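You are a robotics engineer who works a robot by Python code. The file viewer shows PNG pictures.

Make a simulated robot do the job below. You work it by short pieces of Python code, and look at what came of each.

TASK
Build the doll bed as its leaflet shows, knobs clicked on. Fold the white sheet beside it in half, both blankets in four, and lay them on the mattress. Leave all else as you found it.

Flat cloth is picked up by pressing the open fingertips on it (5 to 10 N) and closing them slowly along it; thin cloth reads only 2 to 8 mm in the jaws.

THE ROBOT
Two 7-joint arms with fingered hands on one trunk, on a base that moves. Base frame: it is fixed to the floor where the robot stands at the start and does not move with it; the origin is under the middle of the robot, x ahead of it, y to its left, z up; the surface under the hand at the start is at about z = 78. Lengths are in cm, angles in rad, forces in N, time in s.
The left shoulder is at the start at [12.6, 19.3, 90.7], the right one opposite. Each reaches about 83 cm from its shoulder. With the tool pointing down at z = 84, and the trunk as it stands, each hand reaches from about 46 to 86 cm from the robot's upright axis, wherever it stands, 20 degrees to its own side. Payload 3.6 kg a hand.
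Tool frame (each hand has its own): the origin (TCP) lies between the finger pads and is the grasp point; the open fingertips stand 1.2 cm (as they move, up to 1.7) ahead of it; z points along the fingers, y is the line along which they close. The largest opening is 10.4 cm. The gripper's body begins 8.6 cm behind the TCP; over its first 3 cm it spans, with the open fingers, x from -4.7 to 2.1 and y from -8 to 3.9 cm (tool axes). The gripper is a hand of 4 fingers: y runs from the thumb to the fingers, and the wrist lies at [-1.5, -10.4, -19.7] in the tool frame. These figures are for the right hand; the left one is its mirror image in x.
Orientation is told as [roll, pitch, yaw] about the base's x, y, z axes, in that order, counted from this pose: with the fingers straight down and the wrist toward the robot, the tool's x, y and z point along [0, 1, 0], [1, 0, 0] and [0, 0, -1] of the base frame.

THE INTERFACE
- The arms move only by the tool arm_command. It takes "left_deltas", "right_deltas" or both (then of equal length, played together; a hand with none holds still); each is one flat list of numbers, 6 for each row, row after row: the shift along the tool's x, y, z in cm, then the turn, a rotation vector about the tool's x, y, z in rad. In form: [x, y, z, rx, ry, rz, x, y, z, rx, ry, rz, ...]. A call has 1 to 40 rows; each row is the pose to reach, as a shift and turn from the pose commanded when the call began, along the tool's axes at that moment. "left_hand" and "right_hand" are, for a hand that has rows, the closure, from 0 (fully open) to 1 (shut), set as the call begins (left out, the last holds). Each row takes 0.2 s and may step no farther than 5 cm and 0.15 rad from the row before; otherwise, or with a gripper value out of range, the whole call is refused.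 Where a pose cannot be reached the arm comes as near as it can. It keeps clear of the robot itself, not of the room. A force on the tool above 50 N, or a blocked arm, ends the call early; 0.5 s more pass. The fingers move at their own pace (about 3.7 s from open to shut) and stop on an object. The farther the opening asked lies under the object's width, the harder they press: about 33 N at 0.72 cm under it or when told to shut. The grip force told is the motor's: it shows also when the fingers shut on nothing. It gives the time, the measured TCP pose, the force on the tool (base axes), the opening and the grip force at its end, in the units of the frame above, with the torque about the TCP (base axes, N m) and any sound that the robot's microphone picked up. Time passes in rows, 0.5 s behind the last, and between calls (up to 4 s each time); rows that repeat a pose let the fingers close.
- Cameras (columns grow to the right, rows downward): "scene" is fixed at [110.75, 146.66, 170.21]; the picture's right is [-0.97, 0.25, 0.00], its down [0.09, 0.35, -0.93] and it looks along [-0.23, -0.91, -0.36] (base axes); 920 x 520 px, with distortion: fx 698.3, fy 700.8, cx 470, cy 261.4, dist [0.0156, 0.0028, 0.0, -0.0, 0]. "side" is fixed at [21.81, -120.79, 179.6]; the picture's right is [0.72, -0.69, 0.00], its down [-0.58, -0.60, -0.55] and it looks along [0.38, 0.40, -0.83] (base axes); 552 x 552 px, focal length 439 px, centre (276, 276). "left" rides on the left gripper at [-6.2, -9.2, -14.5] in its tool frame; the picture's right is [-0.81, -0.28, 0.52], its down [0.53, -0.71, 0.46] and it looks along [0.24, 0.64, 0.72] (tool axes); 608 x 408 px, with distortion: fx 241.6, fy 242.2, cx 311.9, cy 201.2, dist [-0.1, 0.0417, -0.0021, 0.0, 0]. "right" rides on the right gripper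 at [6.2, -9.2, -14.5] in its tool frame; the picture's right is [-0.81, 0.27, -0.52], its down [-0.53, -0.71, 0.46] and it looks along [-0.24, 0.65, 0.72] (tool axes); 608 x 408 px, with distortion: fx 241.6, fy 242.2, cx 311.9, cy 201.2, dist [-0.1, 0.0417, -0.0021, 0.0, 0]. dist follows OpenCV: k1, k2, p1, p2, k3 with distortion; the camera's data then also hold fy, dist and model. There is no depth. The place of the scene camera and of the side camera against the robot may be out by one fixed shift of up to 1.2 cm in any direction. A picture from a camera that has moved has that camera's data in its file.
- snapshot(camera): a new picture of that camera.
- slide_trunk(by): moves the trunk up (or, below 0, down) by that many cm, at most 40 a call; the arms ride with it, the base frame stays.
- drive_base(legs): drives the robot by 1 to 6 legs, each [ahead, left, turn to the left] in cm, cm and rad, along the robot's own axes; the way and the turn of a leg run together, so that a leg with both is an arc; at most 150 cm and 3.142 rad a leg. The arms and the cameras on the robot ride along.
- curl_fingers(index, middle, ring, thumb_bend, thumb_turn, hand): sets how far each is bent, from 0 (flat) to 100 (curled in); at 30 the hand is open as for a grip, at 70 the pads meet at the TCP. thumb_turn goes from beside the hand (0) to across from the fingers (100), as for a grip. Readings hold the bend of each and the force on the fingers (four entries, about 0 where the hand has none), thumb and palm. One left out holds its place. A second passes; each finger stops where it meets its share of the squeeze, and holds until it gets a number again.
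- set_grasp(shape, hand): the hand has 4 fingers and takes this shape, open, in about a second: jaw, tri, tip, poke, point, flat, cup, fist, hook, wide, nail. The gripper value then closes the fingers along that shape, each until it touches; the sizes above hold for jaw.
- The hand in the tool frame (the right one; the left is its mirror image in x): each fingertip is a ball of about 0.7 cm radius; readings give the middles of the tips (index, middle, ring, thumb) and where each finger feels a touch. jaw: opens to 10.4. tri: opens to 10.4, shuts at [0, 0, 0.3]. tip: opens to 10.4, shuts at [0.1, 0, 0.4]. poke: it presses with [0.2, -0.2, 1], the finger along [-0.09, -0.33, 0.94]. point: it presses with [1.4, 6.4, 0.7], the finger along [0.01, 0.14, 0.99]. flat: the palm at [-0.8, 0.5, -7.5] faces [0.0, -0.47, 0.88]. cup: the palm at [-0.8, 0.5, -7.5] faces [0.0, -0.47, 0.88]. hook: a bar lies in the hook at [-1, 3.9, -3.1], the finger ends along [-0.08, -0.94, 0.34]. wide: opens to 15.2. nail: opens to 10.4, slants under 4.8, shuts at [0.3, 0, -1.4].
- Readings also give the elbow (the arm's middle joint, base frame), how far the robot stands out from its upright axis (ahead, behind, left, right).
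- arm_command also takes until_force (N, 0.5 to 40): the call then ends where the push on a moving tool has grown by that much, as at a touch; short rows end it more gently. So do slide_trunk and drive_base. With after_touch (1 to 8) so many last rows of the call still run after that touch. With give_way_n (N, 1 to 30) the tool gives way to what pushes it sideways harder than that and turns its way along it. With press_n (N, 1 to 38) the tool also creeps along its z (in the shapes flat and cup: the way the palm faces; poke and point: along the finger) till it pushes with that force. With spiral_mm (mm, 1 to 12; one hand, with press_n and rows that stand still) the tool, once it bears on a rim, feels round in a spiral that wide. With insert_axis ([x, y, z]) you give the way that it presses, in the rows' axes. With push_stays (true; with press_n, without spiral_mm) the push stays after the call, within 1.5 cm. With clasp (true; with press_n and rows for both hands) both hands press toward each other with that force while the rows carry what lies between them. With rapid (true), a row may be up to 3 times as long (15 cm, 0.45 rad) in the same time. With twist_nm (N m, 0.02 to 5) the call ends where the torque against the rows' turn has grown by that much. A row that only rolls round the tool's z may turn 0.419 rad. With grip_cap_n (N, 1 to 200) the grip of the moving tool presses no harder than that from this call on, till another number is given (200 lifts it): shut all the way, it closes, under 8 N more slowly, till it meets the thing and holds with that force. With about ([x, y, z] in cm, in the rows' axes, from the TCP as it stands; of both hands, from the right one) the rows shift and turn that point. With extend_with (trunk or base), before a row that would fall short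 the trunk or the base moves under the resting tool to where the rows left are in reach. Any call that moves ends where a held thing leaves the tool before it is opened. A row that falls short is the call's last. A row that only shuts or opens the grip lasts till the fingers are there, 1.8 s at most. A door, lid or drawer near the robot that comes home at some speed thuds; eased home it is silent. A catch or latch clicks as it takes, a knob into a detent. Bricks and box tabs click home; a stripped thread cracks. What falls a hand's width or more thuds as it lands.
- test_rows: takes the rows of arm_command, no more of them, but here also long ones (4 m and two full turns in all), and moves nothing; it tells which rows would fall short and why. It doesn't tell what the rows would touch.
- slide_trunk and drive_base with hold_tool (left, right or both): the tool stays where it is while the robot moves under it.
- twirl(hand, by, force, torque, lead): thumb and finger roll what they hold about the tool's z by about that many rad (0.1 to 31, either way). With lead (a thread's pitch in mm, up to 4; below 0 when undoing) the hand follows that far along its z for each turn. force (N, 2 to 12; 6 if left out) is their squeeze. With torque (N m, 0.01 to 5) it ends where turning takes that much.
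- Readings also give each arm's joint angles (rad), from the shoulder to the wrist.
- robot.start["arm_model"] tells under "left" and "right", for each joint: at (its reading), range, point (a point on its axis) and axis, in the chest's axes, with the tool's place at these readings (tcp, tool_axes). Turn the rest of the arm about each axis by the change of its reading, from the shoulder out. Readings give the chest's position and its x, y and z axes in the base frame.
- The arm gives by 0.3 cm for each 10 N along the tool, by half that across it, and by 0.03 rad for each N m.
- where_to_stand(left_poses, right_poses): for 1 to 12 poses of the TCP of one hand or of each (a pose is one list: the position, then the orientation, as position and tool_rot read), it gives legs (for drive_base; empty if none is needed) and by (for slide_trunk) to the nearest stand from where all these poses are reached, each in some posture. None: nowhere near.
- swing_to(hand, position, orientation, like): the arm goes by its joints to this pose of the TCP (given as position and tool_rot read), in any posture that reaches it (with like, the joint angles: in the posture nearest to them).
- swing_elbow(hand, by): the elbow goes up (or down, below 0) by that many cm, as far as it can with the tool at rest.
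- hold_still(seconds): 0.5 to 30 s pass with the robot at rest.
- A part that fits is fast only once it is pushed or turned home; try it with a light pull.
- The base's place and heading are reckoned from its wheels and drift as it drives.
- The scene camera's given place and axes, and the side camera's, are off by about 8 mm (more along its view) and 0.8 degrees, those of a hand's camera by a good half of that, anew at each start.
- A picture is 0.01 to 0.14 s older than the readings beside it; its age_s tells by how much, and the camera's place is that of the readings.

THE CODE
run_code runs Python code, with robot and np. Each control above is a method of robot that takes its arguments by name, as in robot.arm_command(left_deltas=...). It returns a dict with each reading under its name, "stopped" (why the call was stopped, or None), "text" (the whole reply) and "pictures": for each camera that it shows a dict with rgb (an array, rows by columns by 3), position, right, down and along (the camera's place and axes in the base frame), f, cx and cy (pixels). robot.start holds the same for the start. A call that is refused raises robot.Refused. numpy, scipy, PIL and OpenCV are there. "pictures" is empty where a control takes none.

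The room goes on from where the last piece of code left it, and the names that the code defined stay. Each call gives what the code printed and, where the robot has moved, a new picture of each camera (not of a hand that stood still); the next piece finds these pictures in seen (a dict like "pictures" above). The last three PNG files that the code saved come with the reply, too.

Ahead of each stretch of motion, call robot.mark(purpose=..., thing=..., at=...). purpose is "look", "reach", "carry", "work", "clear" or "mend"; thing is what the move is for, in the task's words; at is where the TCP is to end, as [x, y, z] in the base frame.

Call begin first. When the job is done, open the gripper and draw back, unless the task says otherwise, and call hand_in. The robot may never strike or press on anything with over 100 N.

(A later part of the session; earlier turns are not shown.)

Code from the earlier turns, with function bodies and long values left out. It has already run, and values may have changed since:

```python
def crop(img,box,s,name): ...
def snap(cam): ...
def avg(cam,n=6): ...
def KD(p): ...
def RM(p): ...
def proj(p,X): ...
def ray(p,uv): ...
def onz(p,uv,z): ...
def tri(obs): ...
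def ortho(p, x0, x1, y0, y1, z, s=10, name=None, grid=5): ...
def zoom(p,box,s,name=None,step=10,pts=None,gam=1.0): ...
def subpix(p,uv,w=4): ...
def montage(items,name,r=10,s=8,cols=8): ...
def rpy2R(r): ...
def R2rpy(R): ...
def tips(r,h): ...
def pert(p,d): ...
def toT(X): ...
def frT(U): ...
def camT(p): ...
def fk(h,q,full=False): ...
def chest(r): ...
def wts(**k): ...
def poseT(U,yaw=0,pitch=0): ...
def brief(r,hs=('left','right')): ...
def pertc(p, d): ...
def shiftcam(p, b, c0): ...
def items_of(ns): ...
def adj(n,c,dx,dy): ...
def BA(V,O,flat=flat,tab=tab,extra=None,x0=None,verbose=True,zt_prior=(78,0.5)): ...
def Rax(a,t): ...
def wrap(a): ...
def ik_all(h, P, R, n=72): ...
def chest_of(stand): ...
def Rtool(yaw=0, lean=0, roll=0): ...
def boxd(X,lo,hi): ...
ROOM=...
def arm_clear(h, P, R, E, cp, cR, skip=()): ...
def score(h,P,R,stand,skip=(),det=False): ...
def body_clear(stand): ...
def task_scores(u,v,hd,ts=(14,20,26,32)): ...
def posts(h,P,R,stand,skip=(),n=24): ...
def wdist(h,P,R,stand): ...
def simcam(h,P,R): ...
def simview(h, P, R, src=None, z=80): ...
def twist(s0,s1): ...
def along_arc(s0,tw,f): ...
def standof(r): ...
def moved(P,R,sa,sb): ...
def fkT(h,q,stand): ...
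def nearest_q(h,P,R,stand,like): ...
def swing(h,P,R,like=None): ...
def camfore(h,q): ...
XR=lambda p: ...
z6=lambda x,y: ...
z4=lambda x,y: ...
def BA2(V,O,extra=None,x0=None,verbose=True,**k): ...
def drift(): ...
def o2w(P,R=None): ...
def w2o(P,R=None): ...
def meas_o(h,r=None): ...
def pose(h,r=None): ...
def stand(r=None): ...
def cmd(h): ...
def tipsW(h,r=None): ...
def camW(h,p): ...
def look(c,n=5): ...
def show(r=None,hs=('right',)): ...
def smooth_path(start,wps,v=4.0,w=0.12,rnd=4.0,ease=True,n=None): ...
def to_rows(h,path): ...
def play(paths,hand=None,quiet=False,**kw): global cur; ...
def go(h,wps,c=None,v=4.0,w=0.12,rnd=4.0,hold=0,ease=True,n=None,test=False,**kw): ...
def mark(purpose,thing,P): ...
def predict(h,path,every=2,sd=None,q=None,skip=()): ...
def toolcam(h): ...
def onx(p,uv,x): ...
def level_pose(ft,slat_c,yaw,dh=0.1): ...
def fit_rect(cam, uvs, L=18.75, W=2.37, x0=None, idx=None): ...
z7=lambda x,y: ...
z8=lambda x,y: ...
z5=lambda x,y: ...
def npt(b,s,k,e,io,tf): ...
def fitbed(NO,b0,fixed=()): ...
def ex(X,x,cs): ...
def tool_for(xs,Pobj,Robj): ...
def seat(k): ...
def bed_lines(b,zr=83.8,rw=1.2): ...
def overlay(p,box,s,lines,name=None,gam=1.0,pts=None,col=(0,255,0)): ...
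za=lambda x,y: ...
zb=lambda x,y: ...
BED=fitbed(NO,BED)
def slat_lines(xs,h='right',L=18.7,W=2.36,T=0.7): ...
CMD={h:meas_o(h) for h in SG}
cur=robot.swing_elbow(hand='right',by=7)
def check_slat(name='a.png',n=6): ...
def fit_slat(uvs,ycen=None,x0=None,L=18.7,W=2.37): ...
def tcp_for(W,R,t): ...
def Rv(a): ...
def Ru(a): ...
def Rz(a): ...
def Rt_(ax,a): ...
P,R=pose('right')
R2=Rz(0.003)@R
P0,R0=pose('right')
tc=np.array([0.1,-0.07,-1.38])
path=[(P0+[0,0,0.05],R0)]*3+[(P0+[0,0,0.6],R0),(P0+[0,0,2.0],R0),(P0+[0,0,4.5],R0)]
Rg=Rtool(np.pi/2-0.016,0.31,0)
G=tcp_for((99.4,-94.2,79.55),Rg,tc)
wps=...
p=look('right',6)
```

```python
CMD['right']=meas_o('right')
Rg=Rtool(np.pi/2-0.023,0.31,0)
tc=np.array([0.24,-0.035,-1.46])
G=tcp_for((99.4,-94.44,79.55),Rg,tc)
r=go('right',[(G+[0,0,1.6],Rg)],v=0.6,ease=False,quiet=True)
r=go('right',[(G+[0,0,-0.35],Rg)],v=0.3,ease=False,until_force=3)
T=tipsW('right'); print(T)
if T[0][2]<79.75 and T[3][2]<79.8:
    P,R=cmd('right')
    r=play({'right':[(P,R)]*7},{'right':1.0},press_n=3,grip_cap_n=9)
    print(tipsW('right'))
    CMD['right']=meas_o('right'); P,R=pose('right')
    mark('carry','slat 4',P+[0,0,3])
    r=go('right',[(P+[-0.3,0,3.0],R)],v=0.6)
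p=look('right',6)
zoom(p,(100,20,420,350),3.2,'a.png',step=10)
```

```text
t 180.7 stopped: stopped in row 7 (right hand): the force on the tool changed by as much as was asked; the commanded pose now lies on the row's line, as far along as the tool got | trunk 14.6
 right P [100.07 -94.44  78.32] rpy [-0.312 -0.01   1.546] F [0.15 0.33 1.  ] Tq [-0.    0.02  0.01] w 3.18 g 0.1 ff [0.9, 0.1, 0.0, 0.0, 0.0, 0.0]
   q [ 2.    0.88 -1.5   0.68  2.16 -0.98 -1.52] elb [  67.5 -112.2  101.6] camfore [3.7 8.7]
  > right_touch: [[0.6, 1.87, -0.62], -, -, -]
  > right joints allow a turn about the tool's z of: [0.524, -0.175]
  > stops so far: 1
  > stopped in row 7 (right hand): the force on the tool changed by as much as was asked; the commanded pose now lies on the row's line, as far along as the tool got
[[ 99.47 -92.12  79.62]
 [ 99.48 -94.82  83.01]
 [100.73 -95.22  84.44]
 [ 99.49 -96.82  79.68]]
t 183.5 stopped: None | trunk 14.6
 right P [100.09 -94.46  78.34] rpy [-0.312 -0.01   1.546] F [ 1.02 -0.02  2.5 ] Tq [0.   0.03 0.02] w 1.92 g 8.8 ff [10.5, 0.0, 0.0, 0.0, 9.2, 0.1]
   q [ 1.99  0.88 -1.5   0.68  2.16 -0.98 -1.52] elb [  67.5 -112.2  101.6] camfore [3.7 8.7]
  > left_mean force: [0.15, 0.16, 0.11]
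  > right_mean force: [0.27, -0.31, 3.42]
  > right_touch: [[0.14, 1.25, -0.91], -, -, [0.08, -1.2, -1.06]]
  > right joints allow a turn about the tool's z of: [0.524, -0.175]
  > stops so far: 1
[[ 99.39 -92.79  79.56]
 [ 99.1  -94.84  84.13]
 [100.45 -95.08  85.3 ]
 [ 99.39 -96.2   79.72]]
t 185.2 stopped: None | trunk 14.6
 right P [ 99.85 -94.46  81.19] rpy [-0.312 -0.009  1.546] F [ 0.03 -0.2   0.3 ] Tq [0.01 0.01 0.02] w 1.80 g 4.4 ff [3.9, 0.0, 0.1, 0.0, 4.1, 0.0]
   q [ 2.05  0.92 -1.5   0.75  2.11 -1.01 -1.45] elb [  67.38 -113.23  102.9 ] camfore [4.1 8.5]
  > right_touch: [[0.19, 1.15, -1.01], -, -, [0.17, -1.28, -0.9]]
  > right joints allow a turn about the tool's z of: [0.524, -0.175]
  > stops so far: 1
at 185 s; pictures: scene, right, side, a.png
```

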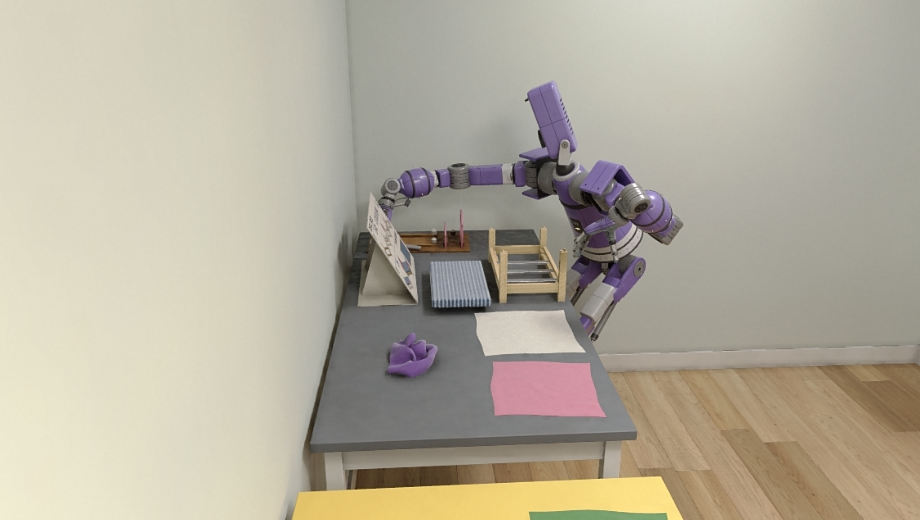

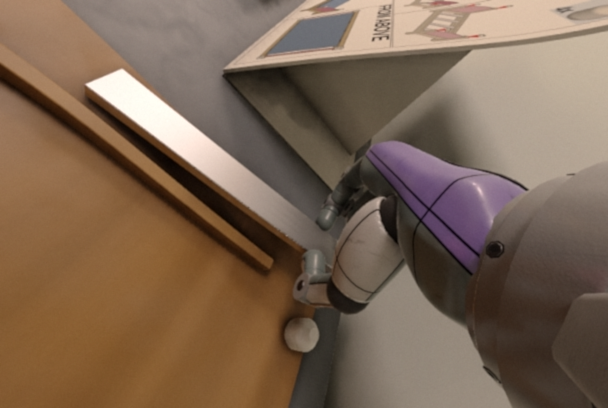

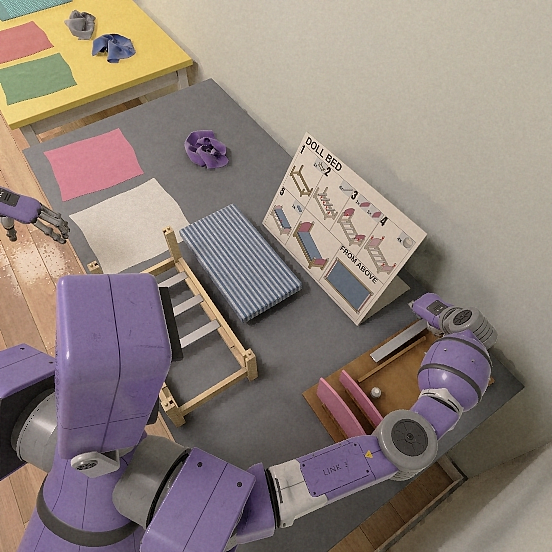

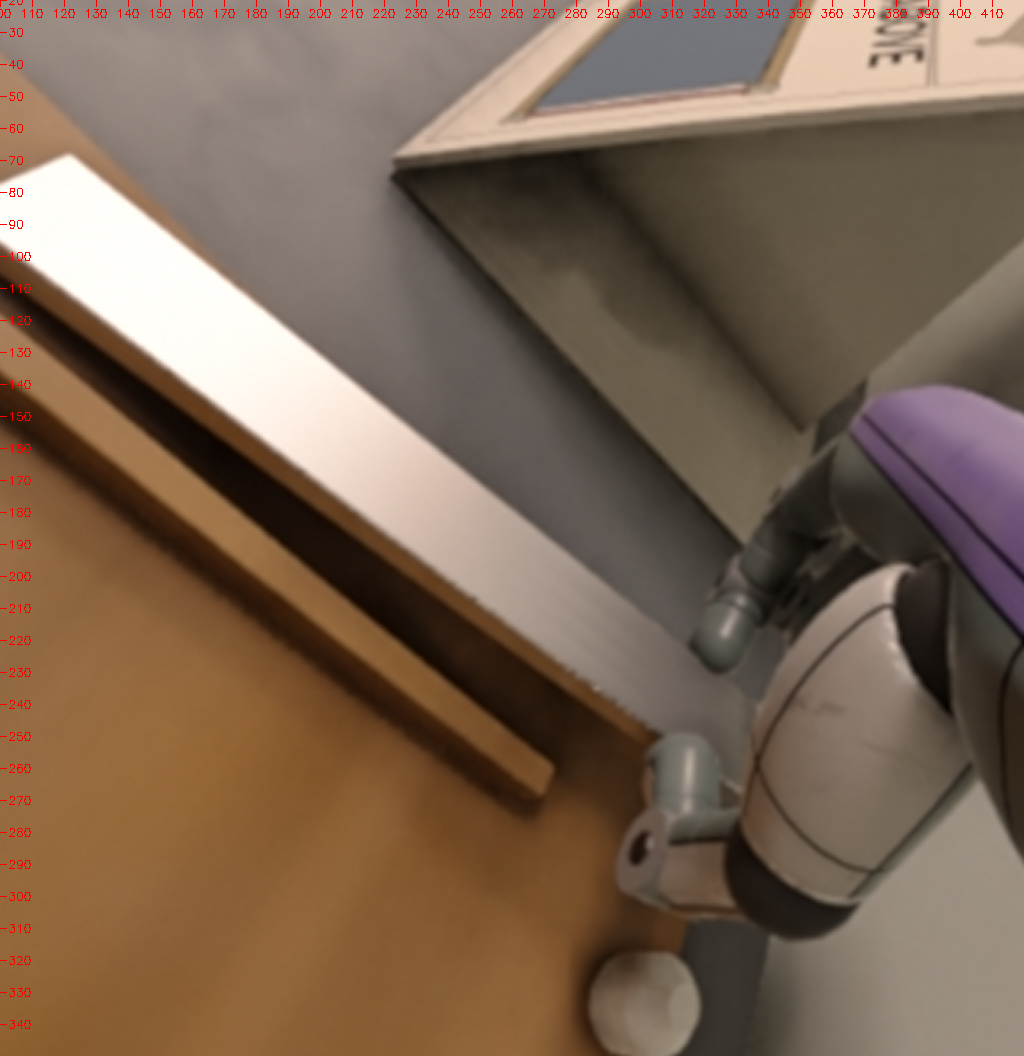

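```python
CMD['right']=meas_o('right'); P0,R0=pose('right')
tg=np.array([0.2,-0.06,-1.45])
def gp(u,v,z,psi,ln): 
    R=Rtool(np.pi/2+psi)@Rt_('y',-ln); return (tcp_for((u,v,z),R,tg),R)
print(R2rpy(gp(0,0,0,-0.023,0.31)[1]), P0+R0@tg)
wps=[gp(95.5,-93.6,82.2,-0.22,0.25),gp(87.5,-92.4,82.0,-0.42,0.12),gp(81,-90,81.6,-0.7,0.03),gp(78,-85.5,80.6,-1.1,0.0),gp(78,-85,78.8,-1.1,0.0)]
path=go('right',wps,v=1.6,w=0.07,rnd=3,test=True); predict('right',path,every=2)
for P,R in path[::3]:
    g=P+R@tg; ax=R[:,0].copy(); ax[2]=0; ax/=np.linalg.norm(ax); print(g, 'near end',(g+15.6*ax)[:2],'cam',P+R@np.array([6.2,-9.2,-14.5]))
```

```text
[-0.31  0.    1.55] [ 99.21 -94.52  82.51]
25 every row is in reach
right fingertips at the last pose, as now bent (base frame): [[63.7, -98.3, 78.7], [62.2, -100.0, 83.0], [62.4, -101.7, 83.7], [60.4, -99.3, 78.9]]
0 [ 99.71 -94.43  81.18] [ 2.05  0.93 -1.5   0.8   2.1  -0.99 -1.41] elb [  67.46 -114.04  102.9 ] room 5.2 self 13.9 dq 0.04 cam [3.9 8.6]
2 [ 98.62 -94.2   81.08] [ 2.05  0.99 -1.53  0.93  2.05 -0.93 -1.27] elb [  66.96 -115.65  103.16] room 5.9 self 14.5 dq 0.09 cam [3.4 8.8]
4 [ 96.46 -93.75  80.89] [ 2.12  1.06 -1.65  1.14  1.96 -0.82 -0.99] elb [  66.16 -117.84  104.16] room 6.8 self 15.3 dq 0.16 cam [2.2 9.2]
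6 [ 93.57 -93.31  80.77] [ 2.15  1.14 -1.69  1.32  1.84 -0.78 -0.73] elb [  65.21 -119.85  104.62] room 6.6 self 16.0 dq 0.12 cam [1.2 9.4]
8 [ 90.57 -92.88  80.67] [ 2.2   1.19 -1.77  1.48  1.74 -0.74 -0.5 ] elb [  64.32 -121.45  105.29] room 5.1 self 16.5 dq 0.12 cam [0.1 9.5]
10 [ 87.59 -92.37  80.56] [ 2.29  1.24 -1.87  1.63  1.64 -0.71 -0.26] elb [  63.55 -122.66  106.05] room 3.8 self 16.9 dq 0.13 cam [-1.1  9.4]
12 [ 84.74 -91.37  80.38] [ 2.36  1.26 -1.96  1.78  1.44 -0.7   0.09] elb [  63.   -123.43  106.53] room 3.1 self 17.1 dq 0.18 cam [-2.9  9. ]
14 [ 81.91 -90.34  80.2 ] [ 2.42  1.27 -2.04  1.91  1.25 -0.73  0.44] elb [  62.75 -123.75  107.04] room 1.1 self 17.2 dq 0.17 cam [-4.7  8.2]
16 [ 80.44 -88.98  79.9 ] [ 2.43  1.24 -2.06  1.99  1.08 -0.79  0.76] elb [  63.3  -122.95  107.31] room 0.9 self 17.0 dq 0.16 cam [-6.2  7.1]
18 [ 79.43 -87.51  79.57] [ 2.41  1.19 -2.06  2.04  0.94 -0.89  1.04] elb [  64.23 -121.49  107.43] room 1.8 self 16.5 dq 0.13 cam [-7.5  5.8]
20 [ 78.43 -86.06  79.22] [ 2.39  1.12 -2.05  2.08  0.86 -1.    1.28] elb [  65.26 -119.65  107.5 ] room 1.6 self 15.9 dq 0.11 cam [-8.4  4.3]
22 [ 78.14 -85.33  78.  ] [ 2.35  1.08 -2.04  2.07  0.81 -1.02  1.37] elb [  65.83 -118.56  107.08] room 0.6 self 15.5 dq 0.04 cam [-8.7  3.7]
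24 [ 78.14 -85.15  77.35] [ 2.32  1.07 -2.03  2.06  0.8  -1.01  1.37] elb [  65.95 -118.33  106.62] room 0.0 self 15.5 dq 0.01 cam [-8.7  3.6]
[ 99.08 -94.48  82.5 ] near end [ 83.49 -93.95] cam [  89.1  -103.41   93.02]
[ 97.08 -93.99  82.33] near end [ 81.62 -91.84] cam [  86.58 -101.83   93.2 ]
[ 93.07 -93.23  82.14] near end [ 78.08 -88.9 ] cam [ 82.27 -99.66  93.62]
[ 88.68 -92.57  82.03] near end [ 74.25 -86.63] cam [ 78.02 -98.09  94.11]
[ 84.44 -91.26  81.81] near end [ 71.16 -83.08] cam [ 73.67 -95.41  94.33]
[ 80.75 -89.6   81.51] near end [ 69.18 -79.14] cam [ 69.9  -92.12  94.39]
[ 79.25 -87.37  81.02] near end [ 69.97 -74.83] cam [ 68.22 -87.86  93.98]
[ 78.04 -85.43  80.15] near end [ 70.97 -71.53] cam [ 67.18 -84.23  93.2 ]
[ 78.  -85.   78.8] near end [ 70.92 -71.1 ] cam [ 67.13 -83.8   91.85]
at 185 s; pictures: scene, side
```

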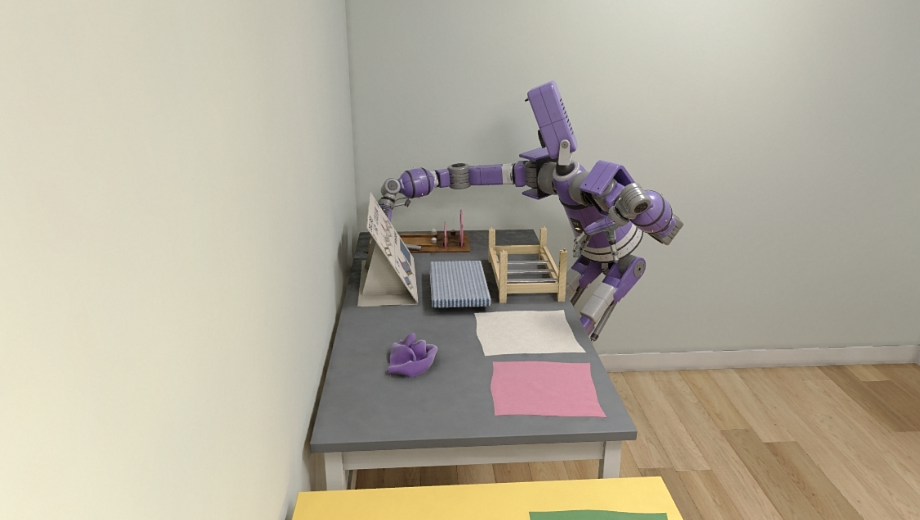

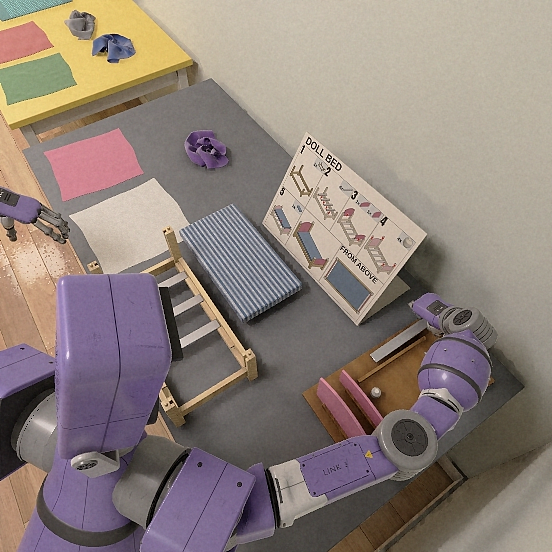

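```python
print(ROOM)
wps=[gp(95.5,-93.6,82.2,-0.22,0.27),gp(88,-92.2,82.1,-0.42,0.18),gp(82,-89,81.8,-0.7,0.16),gp(79.3,-84.6,80.6,-1.0,0.3),gp(79.3,-84.0,78.8,-1.0,0.3)]
path=go('right',wps,v=1.6,w=0.07,rnd=3,test=True); predict('right',path,every=2)
for P,R in path[::3]:
    g=P+R@tg; ax=R[:,0].copy(); ax[2]=0; ax/=np.linalg.norm(ax); print(g, 'near end',(g+15.6*ax)[:2],'cam',P+R@np.array([6.2,-9.2,-14.5]),'wr',P+R@np.array([-1.5,-10.4,-19.7]),'pip',P+R@np.array([1,6,-4]))
```

```text
{'table': ([35.4, -119.6, 65], [109.3, 31, 77.4]), 'wall': ([-200, -200, 0], [200, -132.5, 300]), 'back': ([111.3, -200, 0], [200, 200, 300]), 'hb': ([66.8, -111.4, 77], [68.2, -93, 92]), 'fb': ([73.3, -111.4, 77], [74.7, -93, 87]), 'pFL': ([37, -44.7, 77], [39.7, -42.1, 95.3]), 'pBL': ([56, -44.7, 77], [58.8, -42.1, 95.3]), 'pFR': ([37, -82, 77], [39.7, -79.5, 90.8]), 'pBR': ([56, -82, 77], [58.8, -79.5, 90.8]), 'bed': ([37, -82, 77], [58.8, -42, 85]), 'mat': ([62.5, -69, 77], [80.6, -34.4, 82.5]), 'l1': ([85, -85, 77], [103, -42, 84]), 'l2': ([89, -85, 77], [103, -42, 91]), 'l3': ([93, -85, 77], [103, -42, 98]), 'l4': ([97, -85, 77], [103, -42, 104.3])}
23 every row is in reach
right fingertips at the last pose, as now bent (base frame): [[65.1, -97.5, 78.7], [63.3, -98.1, 83.1], [63.5, -99.4, 84.3], [61.9, -98.7, 78.9]]
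0 [ 99.7  -94.43  81.18] [ 2.04  0.93 -1.5   0.8   2.09 -0.99 -1.41] elb [  67.44 -114.09  102.89] room 5.2 self 13.9 dq 0.05 cam [3.9 8.6]
2 [ 98.49 -94.17  81.07] [ 2.05  1.   -1.52  0.96  2.02 -0.92 -1.24] elb [  66.84 -115.97  103.07] room 5.9 self 14.6 dq 0.11 cam [3.3 8.9]
4 [ 96.15 -93.69  80.88] [ 2.1   1.08 -1.62  1.19  1.89 -0.8  -0.93] elb [  65.89 -118.41  103.96] room 6.7 self 15.5 dq 0.17 cam [1.9 9.3]
6 [ 93.21 -93.17  80.8 ] [ 2.12  1.15 -1.65  1.38  1.75 -0.76 -0.65] elb [  64.92 -120.38  104.35] room 6.1 self 16.2 dq 0.13 cam [0.8 9.4]
8 [ 90.23 -92.64  80.74] [ 2.17  1.21 -1.72  1.55  1.61 -0.74 -0.39] elb [  64.06 -121.87  104.92] room 4.6 self 16.7 dq 0.13 cam [-0.4  9.5]
10 [ 87.35 -91.78  80.65] [ 2.21  1.24 -1.78  1.7   1.42 -0.74 -0.07] elb [  63.46 -122.8   105.35] room 3.7 self 16.9 dq 0.18 cam [-1.9  9.3]
12 [ 84.65 -90.4   80.52] [ 2.22  1.25 -1.79  1.85  1.19 -0.8   0.3 ] elb [  63.39 -122.9   105.42] room 2.1 self 17.0 dq 0.18 cam [-3.7  8.7]
14 [ 82.25 -88.97  80.32] [ 2.21  1.22 -1.79  1.97  1.   -0.91  0.62] elb [  63.86 -122.2   105.35] room 1.0 self 16.8 dq 0.15 cam [-5.2  7.9]
16 [ 81.13 -87.32  79.88] [ 2.16  1.13 -1.74  2.02  0.84 -1.09  0.86] elb [  65.22 -119.84  104.67] room 2.7 self 16.0 dq 0.11 cam [-6.3  7.1]
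18 [ 80.05 -85.66  79.43] [ 2.11  1.02 -1.71  2.03  0.75 -1.29  1.04] elb [  66.61 -116.72  103.85] room 2.3 self 14.9 dq 0.10 cam [-6.8  6.6]
20 [ 79.69 -84.72  78.17] [ 2.08  0.97 -1.71  2.01  0.7  -1.34  1.1 ] elb [  67.16 -115.04  103.03] room 1.1 self 14.2 dq 0.03 cam [-7.   6.4]
22 [ 79.69 -84.49  77.47] [ 2.05  0.96 -1.71  2.    0.68 -1.34  1.11] elb [  67.2  -114.77  102.54] room 0.5 self 14.1 dq 0.01 cam [-7.   6.4]
[ 99.06 -94.48  82.5 ] near end [ 83.47 -93.93] cam [  89.07 -103.39   93.01] wr [  94.77 -104.84  100.3 ] pip [ 97.72 -88.39  84.73]
[ 96.83 -93.93  82.31] near end [ 81.41 -91.58] cam [  86.14 -101.6    93.11] wr [  91.82 -103.7   100.26] pip [ 96.26 -87.72  84.56]
[ 92.69 -93.07  82.16] near end [ 77.76 -88.53] cam [ 81.52 -99.26  93.43] wr [  87.16 -102.24  100.28] pip [ 93.13 -86.88  84.47]
[ 88.3  -92.21  82.1 ] near end [ 74.01 -85.96] cam [ 77.05 -97.27  93.83] wr [  82.63 -101.03  100.35] pip [ 89.58 -86.16  84.46]
[ 84.26 -90.2   81.91] near end [ 71.33 -81.46] cam [ 72.43 -93.25  93.77] wr [ 77.33 -98.01 100.18] pip [ 86.64 -84.5   84.3 ]
[ 81.28 -87.85  81.49] near end [ 70.17 -76.9 ] cam [ 68.9  -88.4   93.15] wr [ 72.73 -93.83  99.76] pip [ 84.63 -82.63  83.81]
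[ 79.66 -85.2   80.76] near end [ 70.7  -72.44] cam [ 66.82 -82.75  91.66] wr [ 69.27 -88.31  98.8 ] pip [ 83.78 -80.51  82.98]
[ 79.3  -84.06  78.97] near end [ 70.87 -70.93] cam [ 66.43 -80.93  89.67] wr [ 68.56 -86.47  96.91] pip [ 83.58 -79.51  81.17]
at 185 s; pictures: scene, side
```

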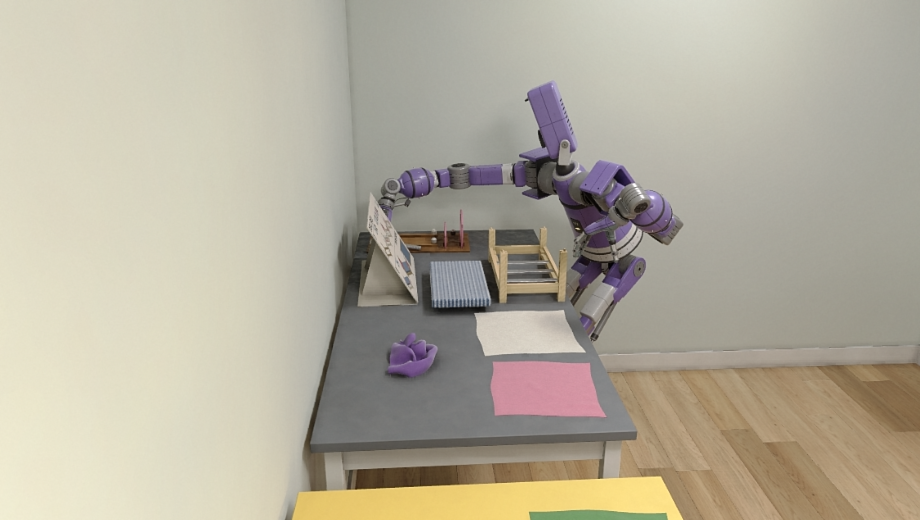

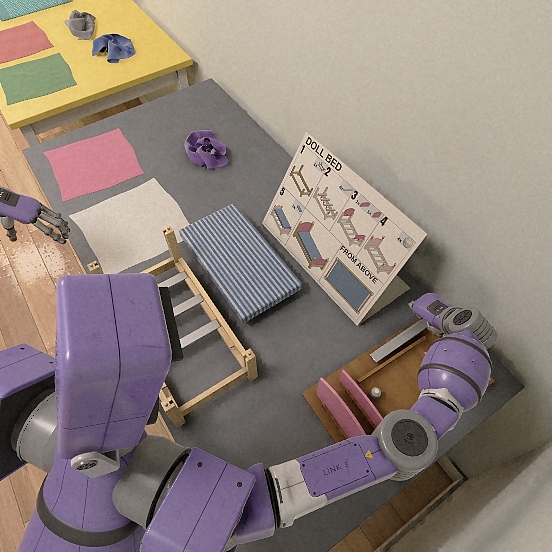

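```python
mark('carry','slat 4',(79.3,-84,78))
wps=[gp(95.5,-93.8,82.2,-0.23,0.27),gp(87.5,-92.8,82.1,-0.45,0.18)]
r=go('right',wps,v=1.3,w=0.06,rnd=3)
p=look('right',4)
ortho(p,64,100,-100,-74,79.0,25,'b.png',2)
```

```text
t 188.0 stopped: None | trunk 14.7
 right P [ 87.9  -93.    80.81] rpy [-0.176  0.002  1.126] F [0.48 0.18 0.  ] Tq [-0.03  0.06  0.02] w 1.89 g 4.6 ff [5.0, 0.0, 0.1, 0.1, 5.1, 0.0]
   q [ 2.2   1.26 -1.76  1.66  1.51 -0.74 -0.2 ] elb [  62.88 -123.04  105.3 ] camfore [-1.2  9.4]
  > right_touch: [[-0.02, 1.14, -0.91], -, -, [-0.1, -1.3, -0.67]]
  > right joints allow a turn about the tool's z of: [3.142, -2.443]
  > stops so far: 1
at 188 s; pictures: scene, right, side, b.png
```

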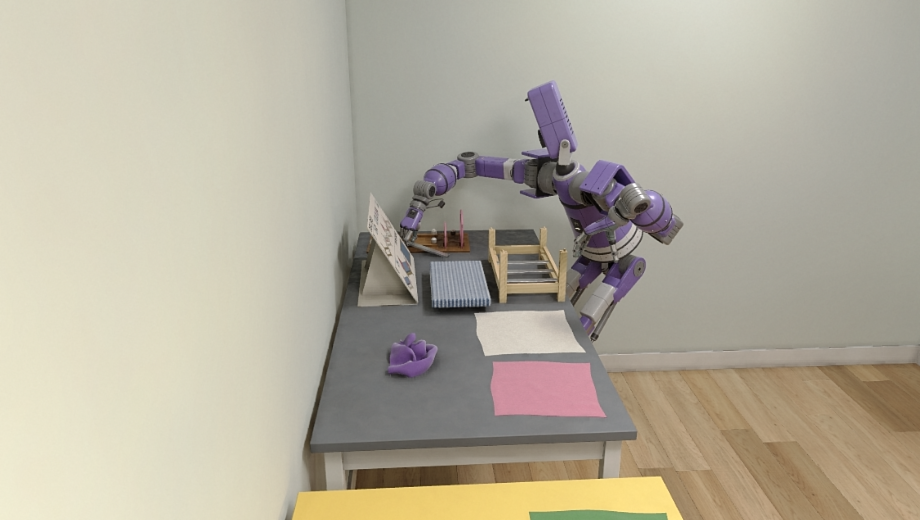

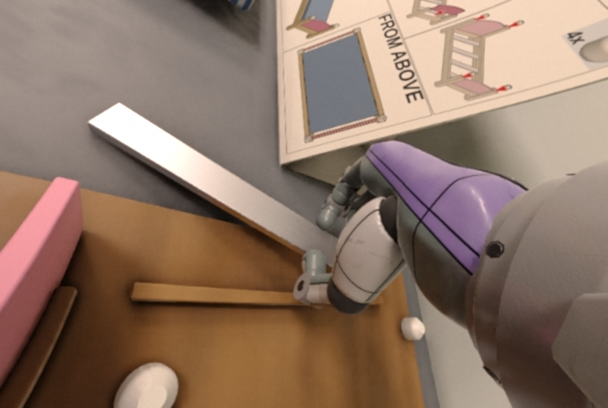

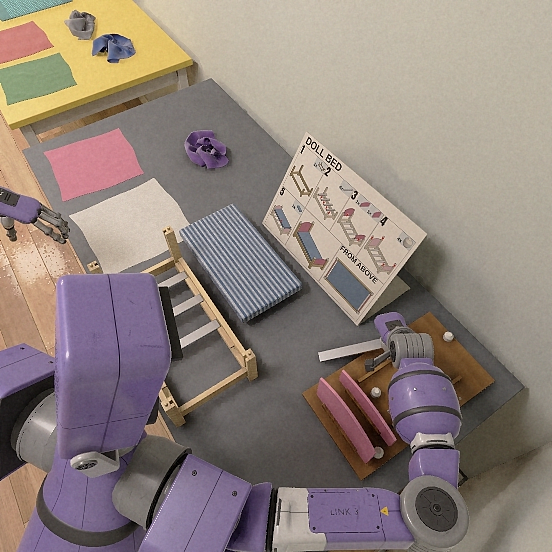

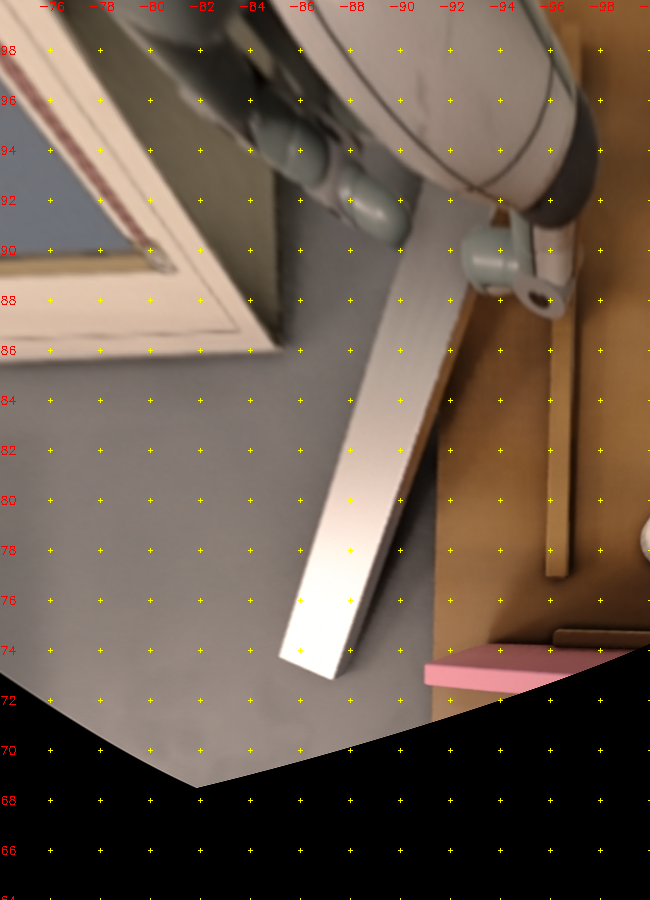

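```python
r=robot.swing_elbow(hand='right',by=7); cur=r; show()
CMD['right']=meas_o('right')
wps=[gp(81.8,-89.6,81.6,-0.7,0.16),gp(79.0,-84.8,80.3,-1.0,0.25),gp(79.0,-84.4,79.2,-1.0,0.25)]
path=go('right',wps,v=1.4,w=0.07,rnd=3,test=True); predict('right',path,every=2)
```

```text
t 189.5 stopped: None | trunk 14.6
 right P [ 87.89 -92.92  80.75] rpy [-0.175  0.002  1.127] F [0.18 0.13 0.2 ] Tq [-0.03  0.05  0.  ] w 1.89 g 4.2 ff [5.1, 0.0, 0.1, 0.0, 5.3, 0.0]
   q [ 2.77  1.12 -2.53  1.66  1.76 -0.48 -0.24] elb [  63.43 -120.92  111.8 ] camfore [-2.6  9.1]
  > right_touch: [[-0.04, 1.09, -0.9], -, -, [-0.15, -1.32, -0.75]]
  > stops so far: 1
13 every row is in reach
right fingertips at the last pose, as now bent (base frame): [[64.8, -97.8, 79.1], [63.1, -98.6, 83.5], [63.4, -100.0, 84.5], [61.7, -99.1, 79.2]]
0 [ 87.65 -92.78  80.73] [ 2.78  1.12 -2.54  1.69  1.7  -0.48 -0.16] elb [  63.71 -121.19  111.9 ] room 4.5 self 16.3 dq 0.08 cam [-2.9  9. ]
2 [ 85.79 -91.78  80.55] [ 2.79  1.13 -2.53  1.79  1.42 -0.51  0.2 ] elb [  63.57 -121.39  112.  ] room 3.3 self 16.3 dq 0.21 cam [-4.1  8.5]
4 [ 83.49 -90.55  80.33] [ 2.73  1.15 -2.44  1.91  1.15 -0.63  0.55] elb [  63.6  -121.66  111.1 ] room 0.9 self 16.5 dq 0.16 cam [-5.4  7.8]
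6 [ 81.67 -89.02  79.98] [ 2.68  1.11 -2.39  2.    0.96 -0.76  0.87] elb [  64.36 -120.38  111.12] room 1.0 self 16.1 dq 0.15 cam [-6.8  6.6]
8 [ 80.49 -87.09  79.45] [ 2.64  0.99 -2.37  2.04  0.85 -0.9   1.16] elb [  65.79 -117.06  111.99] room 2.2 self 15.0 dq 0.13 cam [-8.   5.1]
10 [ 79.42 -85.28  78.78] [ 2.61  0.86 -2.36  2.04  0.83 -1.04  1.38] elb [  66.98 -113.09  112.66] room 2.5 self 13.7 dq 0.10 cam [-8.8  3.6]
12 [ 79.35 -84.83  77.84] [ 2.56  0.85 -2.34  2.03  0.8  -1.05  1.39] elb [  67.29 -112.6   111.85] room 2.1 self 13.5 dq 0.01 cam [-8.8  3.5]
at 189 s; pictures: scene, side
```

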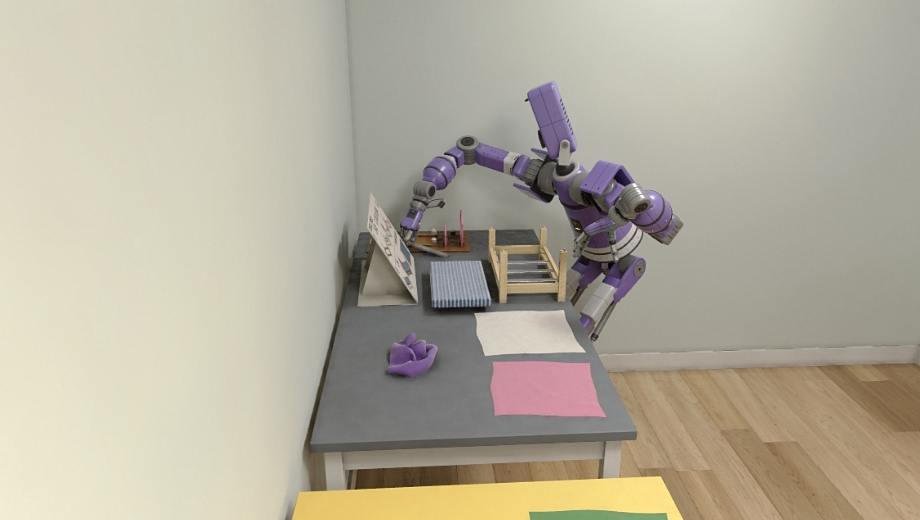

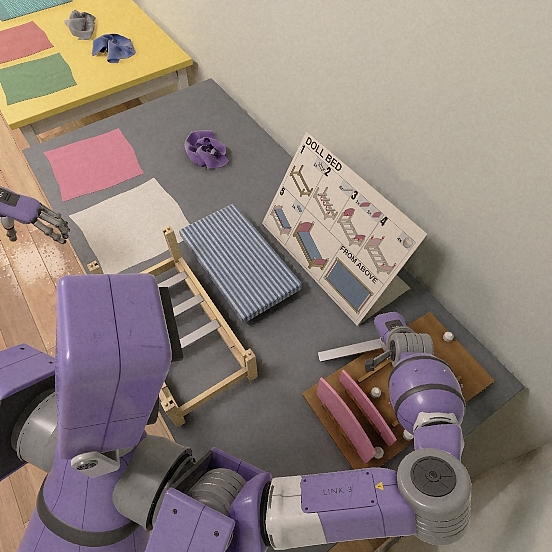

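```python
r=go('right',wps,v=1.4,w=0.07,rnd=3)
print(tipsW('right'))
p=look('right',4)
ortho(p,64,88,-94,-66,78.7,30,'b.png',2)
```

```text
t 192.3 stopped: None | trunk 14.7
 right P [ 79.42 -84.81  77.82] rpy [-0.251  0.     0.571] F [-0.21  0.06  0.5 ] Tq [-0.01  0.02 -0.01] w 1.92 g 3.9 ff [5.4, 0.1, 0.0, 0.1, 6.3, 0.1]
   q [ 2.4   0.94 -2.12  2.02  0.77 -1.14  1.27] elb [  67.04 -114.2   108.4 ] camfore [-8.3  4.6]
  > right_touch: [[0.07, 1.1, -1.0], -, -, [0.07, -1.29, -0.81]]
  > right joints allow a turn about the tool's z of: [2.094, -3.665]
  > stops so far: 1
[[ 80.4  -83.41  79.14]
 [ 78.87 -84.55  83.54]
 [ 79.45 -85.76  84.5 ]
 [ 77.64 -85.25  79.21]]
at 192 s; pictures: scene, right, side, b.png
```

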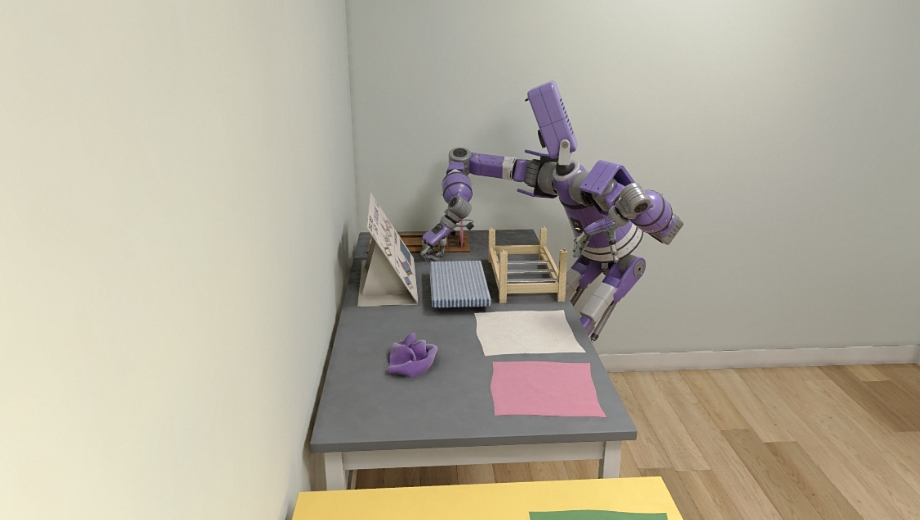

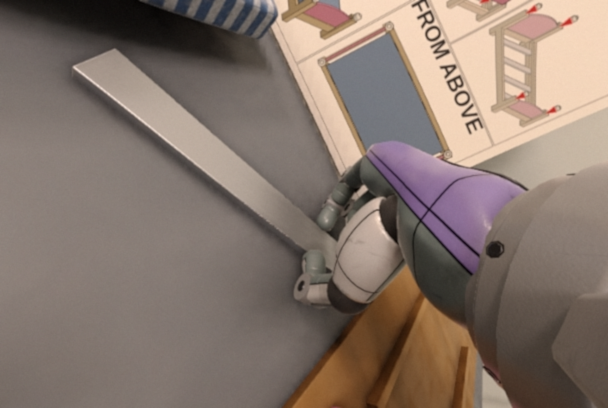

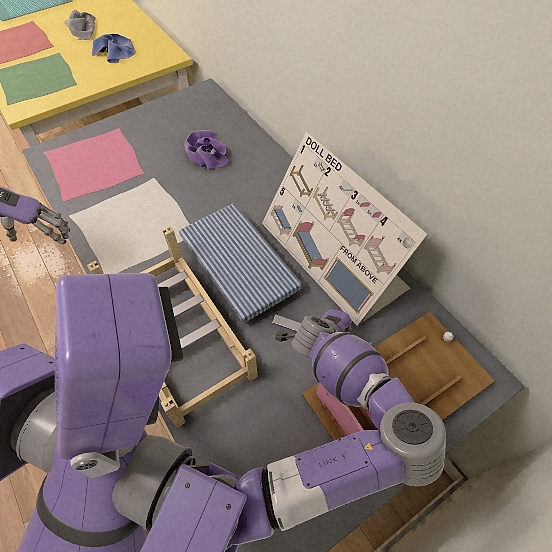

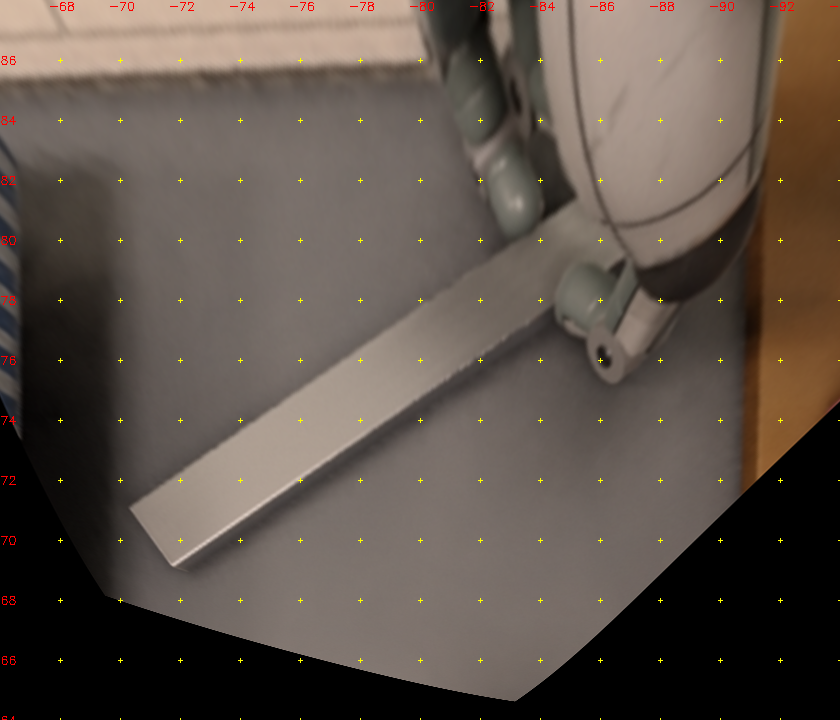

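```python
CMD['right']=meas_o('right'); P0,R0=pose('right')
Gm,Rm=gp(75.33,-78.8,78.65,-0.98,0.0)
xs0=np.array([0.25,0,-1.47,0,0,0])
Ph,Rh=tool_for(xs0,seat(4)+[0,0,84.95],Rtool(-np.pi/2+BED[2]))
wps=[(Gm+[0,0,0.3],Rm),(Gm+[0,0,6],Rm),(np.array([70,-72,93.]),Rtool(0.0)),(np.array([58,-68,95.]),Rtool(-0.9)),(np.array([48.5,-73,91.5]),Rh),(Ph+[0,0,3],Rh),(Ph+[0,0,-2],Rh)]
path=go('right',wps,v=3,w=0.1,rnd=3,test=True); predict('right',path,every=2)
```

```text
37 right hand would fall short: row 27, 28, 29, 30, 31, 32, 33, 34, 35, 36, 37 (row 27: joint 1, 7 at its end (1 is at the shoulder); short by 1.3 cm and 0.07 rad; another posture of the arm reaches the last pose; with extend_with the robot looks for a place from which the rows are in reach)
right fingertips at the last pose, as now bent (base frame): [[33.8, -85.2, 82.8], [32.9, -83.1, 87.0], [31.4, -82.6, 87.7], [34.3, -81.8, 82.9]]
0 [ 79.3  -84.64  77.81] [ 2.37  0.93 -2.09  2.02  0.77 -1.15  1.28] elb [  67.37 -114.34  108.12] room 2.0 self 14.0 dq 0.03 cam [-8.2  4.7]
2 [ 78.39 -83.28  77.74] [ 2.36  0.92 -2.08  2.02  0.79 -1.12  1.3 ] elb [  67.46 -114.09  107.97] room 2.0 self 13.9 dq 0.02 cam [-8.4  4.4]
4 [ 76.57 -80.55  77.59] [ 2.33  0.91 -2.04  2.03  0.81 -1.05  1.36] elb [  67.65 -113.53  107.54] room 2.0 self 13.7 dq 0.04 cam [-8.7  3.8]
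6 [ 75.49 -78.93  80.67] [ 2.41  0.91 -2.03  2.05  0.9  -1.03  1.36] elb [  67.48 -113.6   109.11] room 4.6 self 13.8 dq 0.08 cam [-8.7  3.7]
8 [ 74.47 -77.64  85.03] [ 2.48  0.85 -1.96  2.07  1.01 -1.19  1.46] elb [  67.57 -111.97  111.2 ] room 7.9 self 13.2 dq 0.12 cam [-8.8  3.5]
10 [ 72.66 -75.35  88.26] [ 2.56  0.7  -1.94  2.05  1.11 -1.37  1.69] elb [  67.56 -107.69  114.03] room 10.4 self 11.8 dq 0.11 cam [-8.8  3.5]
12 [ 70.85 -73.07  91.49] [ 2.62  0.55 -1.9   1.97  1.26 -1.53  1.88] elb [  66.74 -103.28  116.64] room 12.1 self 9.7 dq 0.09 cam [-8.2  4.7]
14 [ 68.62 -71.54  93.23] [ 2.66  0.41 -1.88  1.89  1.39 -1.65  2.08] elb [ 65.46 -99.4  118.42] room 13.3 self 7.0 dq 0.11 cam [-7.4  5.9]
16 [ 66.02 -70.67  93.66] [ 2.68  0.29 -1.89  1.83  1.52 -1.74  2.29] elb [ 63.97 -96.05 119.56] room 13.7 self 5.6 dq 0.10 cam [-6.3  7.1]
18 [ 63.43 -69.81  94.1 ] [ 2.66  0.19 -1.84  1.75  1.63 -1.86  2.48] elb [ 62.9  -93.03 119.23] room 14.7 self 5.0 dq 0.10 cam [-4.7  8.2]
20 [ 60.83 -68.94  94.53] [ 2.64  0.09 -1.81  1.65  1.74 -1.95  2.67] elb [ 61.61 -90.31 118.87] room 16.0 self 4.7 dq 0.10 cam [-3.1  8.9]
22 [ 58.23 -68.14  94.92] [ 2.65  0.   -1.81  1.55  1.89 -1.99  2.86] elb [ 59.88 -88.02 119.1 ] room 16.3 self 3.8 dq 0.09 cam [-1.8  9.3]
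24 [ 55.5  -69.32  94.08] [ 2.83 -0.09 -2.02  1.56  2.19 -1.81  2.99] elb [ 56.18 -87.31 123.19] room 16.5 self -0.3 dq 0.22 cam [-1.9  9.3]
26 [ 52.75 -70.76  93.07] [ 2.97 -0.17 -2.17  1.61 -0.69  1.66 -0.06] elb [ 52.48 -86.68 125.88] room 15.6 self -3.5 dq 3.36 cam [-2.1  9.2]
28 [ 50.   -72.21  92.05] [ 2.95 -0.16 -2.15  1.66 -0.59  1.63  0.16] elb [ 53.02 -86.8  125.57] room 15.0 self -3.2 dq 0.10 cam [-0.5  9.5]
30 [ 47.99 -73.86  89.14] [ 2.93 -0.17 -2.17  1.75 -0.54  1.52  0.29] elb [ 53.2  -86.43 125.08] room 11.8 self -2.6 dq 0.07 cam [-0.1  9.5]
32 [ 47.41 -74.83  84.99] [ 2.87 -0.2  -2.21  1.81 -0.58  1.4   0.33] elb [ 53.7  -85.15 123.31] room 8.2 self -2.6 dq 0.04 cam [-0.3  9.5]
34 [ 47.41 -74.83  82.36] [ 2.81 -0.22 -2.25  1.8  -0.62  1.36  0.35] elb [ 54.08 -84.09 121.65] room 5.6 self -1.9 dq 0.03 cam [-0.4  9.5]
36 [ 47.41 -74.83  81.48] [ 2.79 -0.23 -2.26  1.8  -0.63  1.34  0.35] elb [ 54.2  -83.75 121.06] room 4.7 self -1.5 dq 0.01 cam [-0.4  9.5]
at 192 s; pictures: scene, side
```

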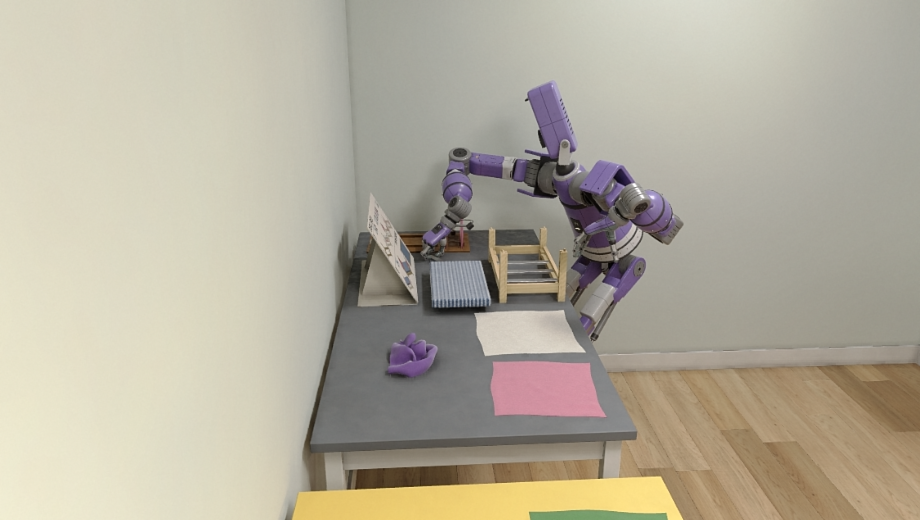

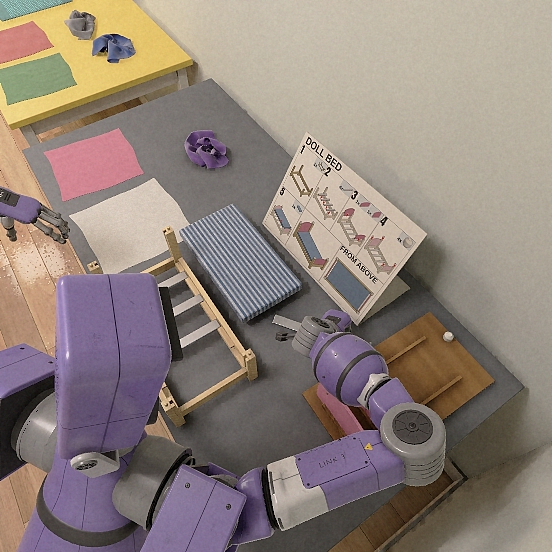

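```python
mark('reach','slat 4',Gm)
path=[(P0+[0,0,-0.2],R0),(P0+[0,0,-0.3],R0),(P0+[0,0,-0.3],R0)]
r=play({'right':path},{'right':0.66},quiet=True)
Gm,Rm=gp(75.33,-78.8,78.65,-0.98,0.0)
r=go('right',[(Gm+[0,0,0.55],Rm)],v=1.6,w=0.07)
print(tipsW('right'))
p=look('right',4)
ortho(p,64,88,-94,-66,78.67,30,'b.png',2)
```

```text
t 195.0 stopped: None | trunk 14.4
 right P [ 75.43 -78.96  77.72] rpy [-0.003  0.002  0.583] F [ 0.12 -0.08  0.6 ] Tq [-0.02  0.06  0.  ] w 3.51 g 0.1 ff [0.1, 0.0, 0.0, 0.0, 0.0, 0.0]
   q [ 2.36  0.9  -2.05  2.04  0.83 -1.01  1.41] elb [  67.44 -113.02  107.6 ] camfore [-8.8  3.4]
  > right joints allow a turn about the tool's z of: [2.094, -0.524]
  > stops so far: 1
[[ 77.32 -77.48  79.05]
 [ 75.55 -79.97  82.62]
 [ 76.25 -81.43  83.4 ]
 [ 73.18 -80.22  79.29]]
at 195 s; pictures: scene, right, side, b.png
```

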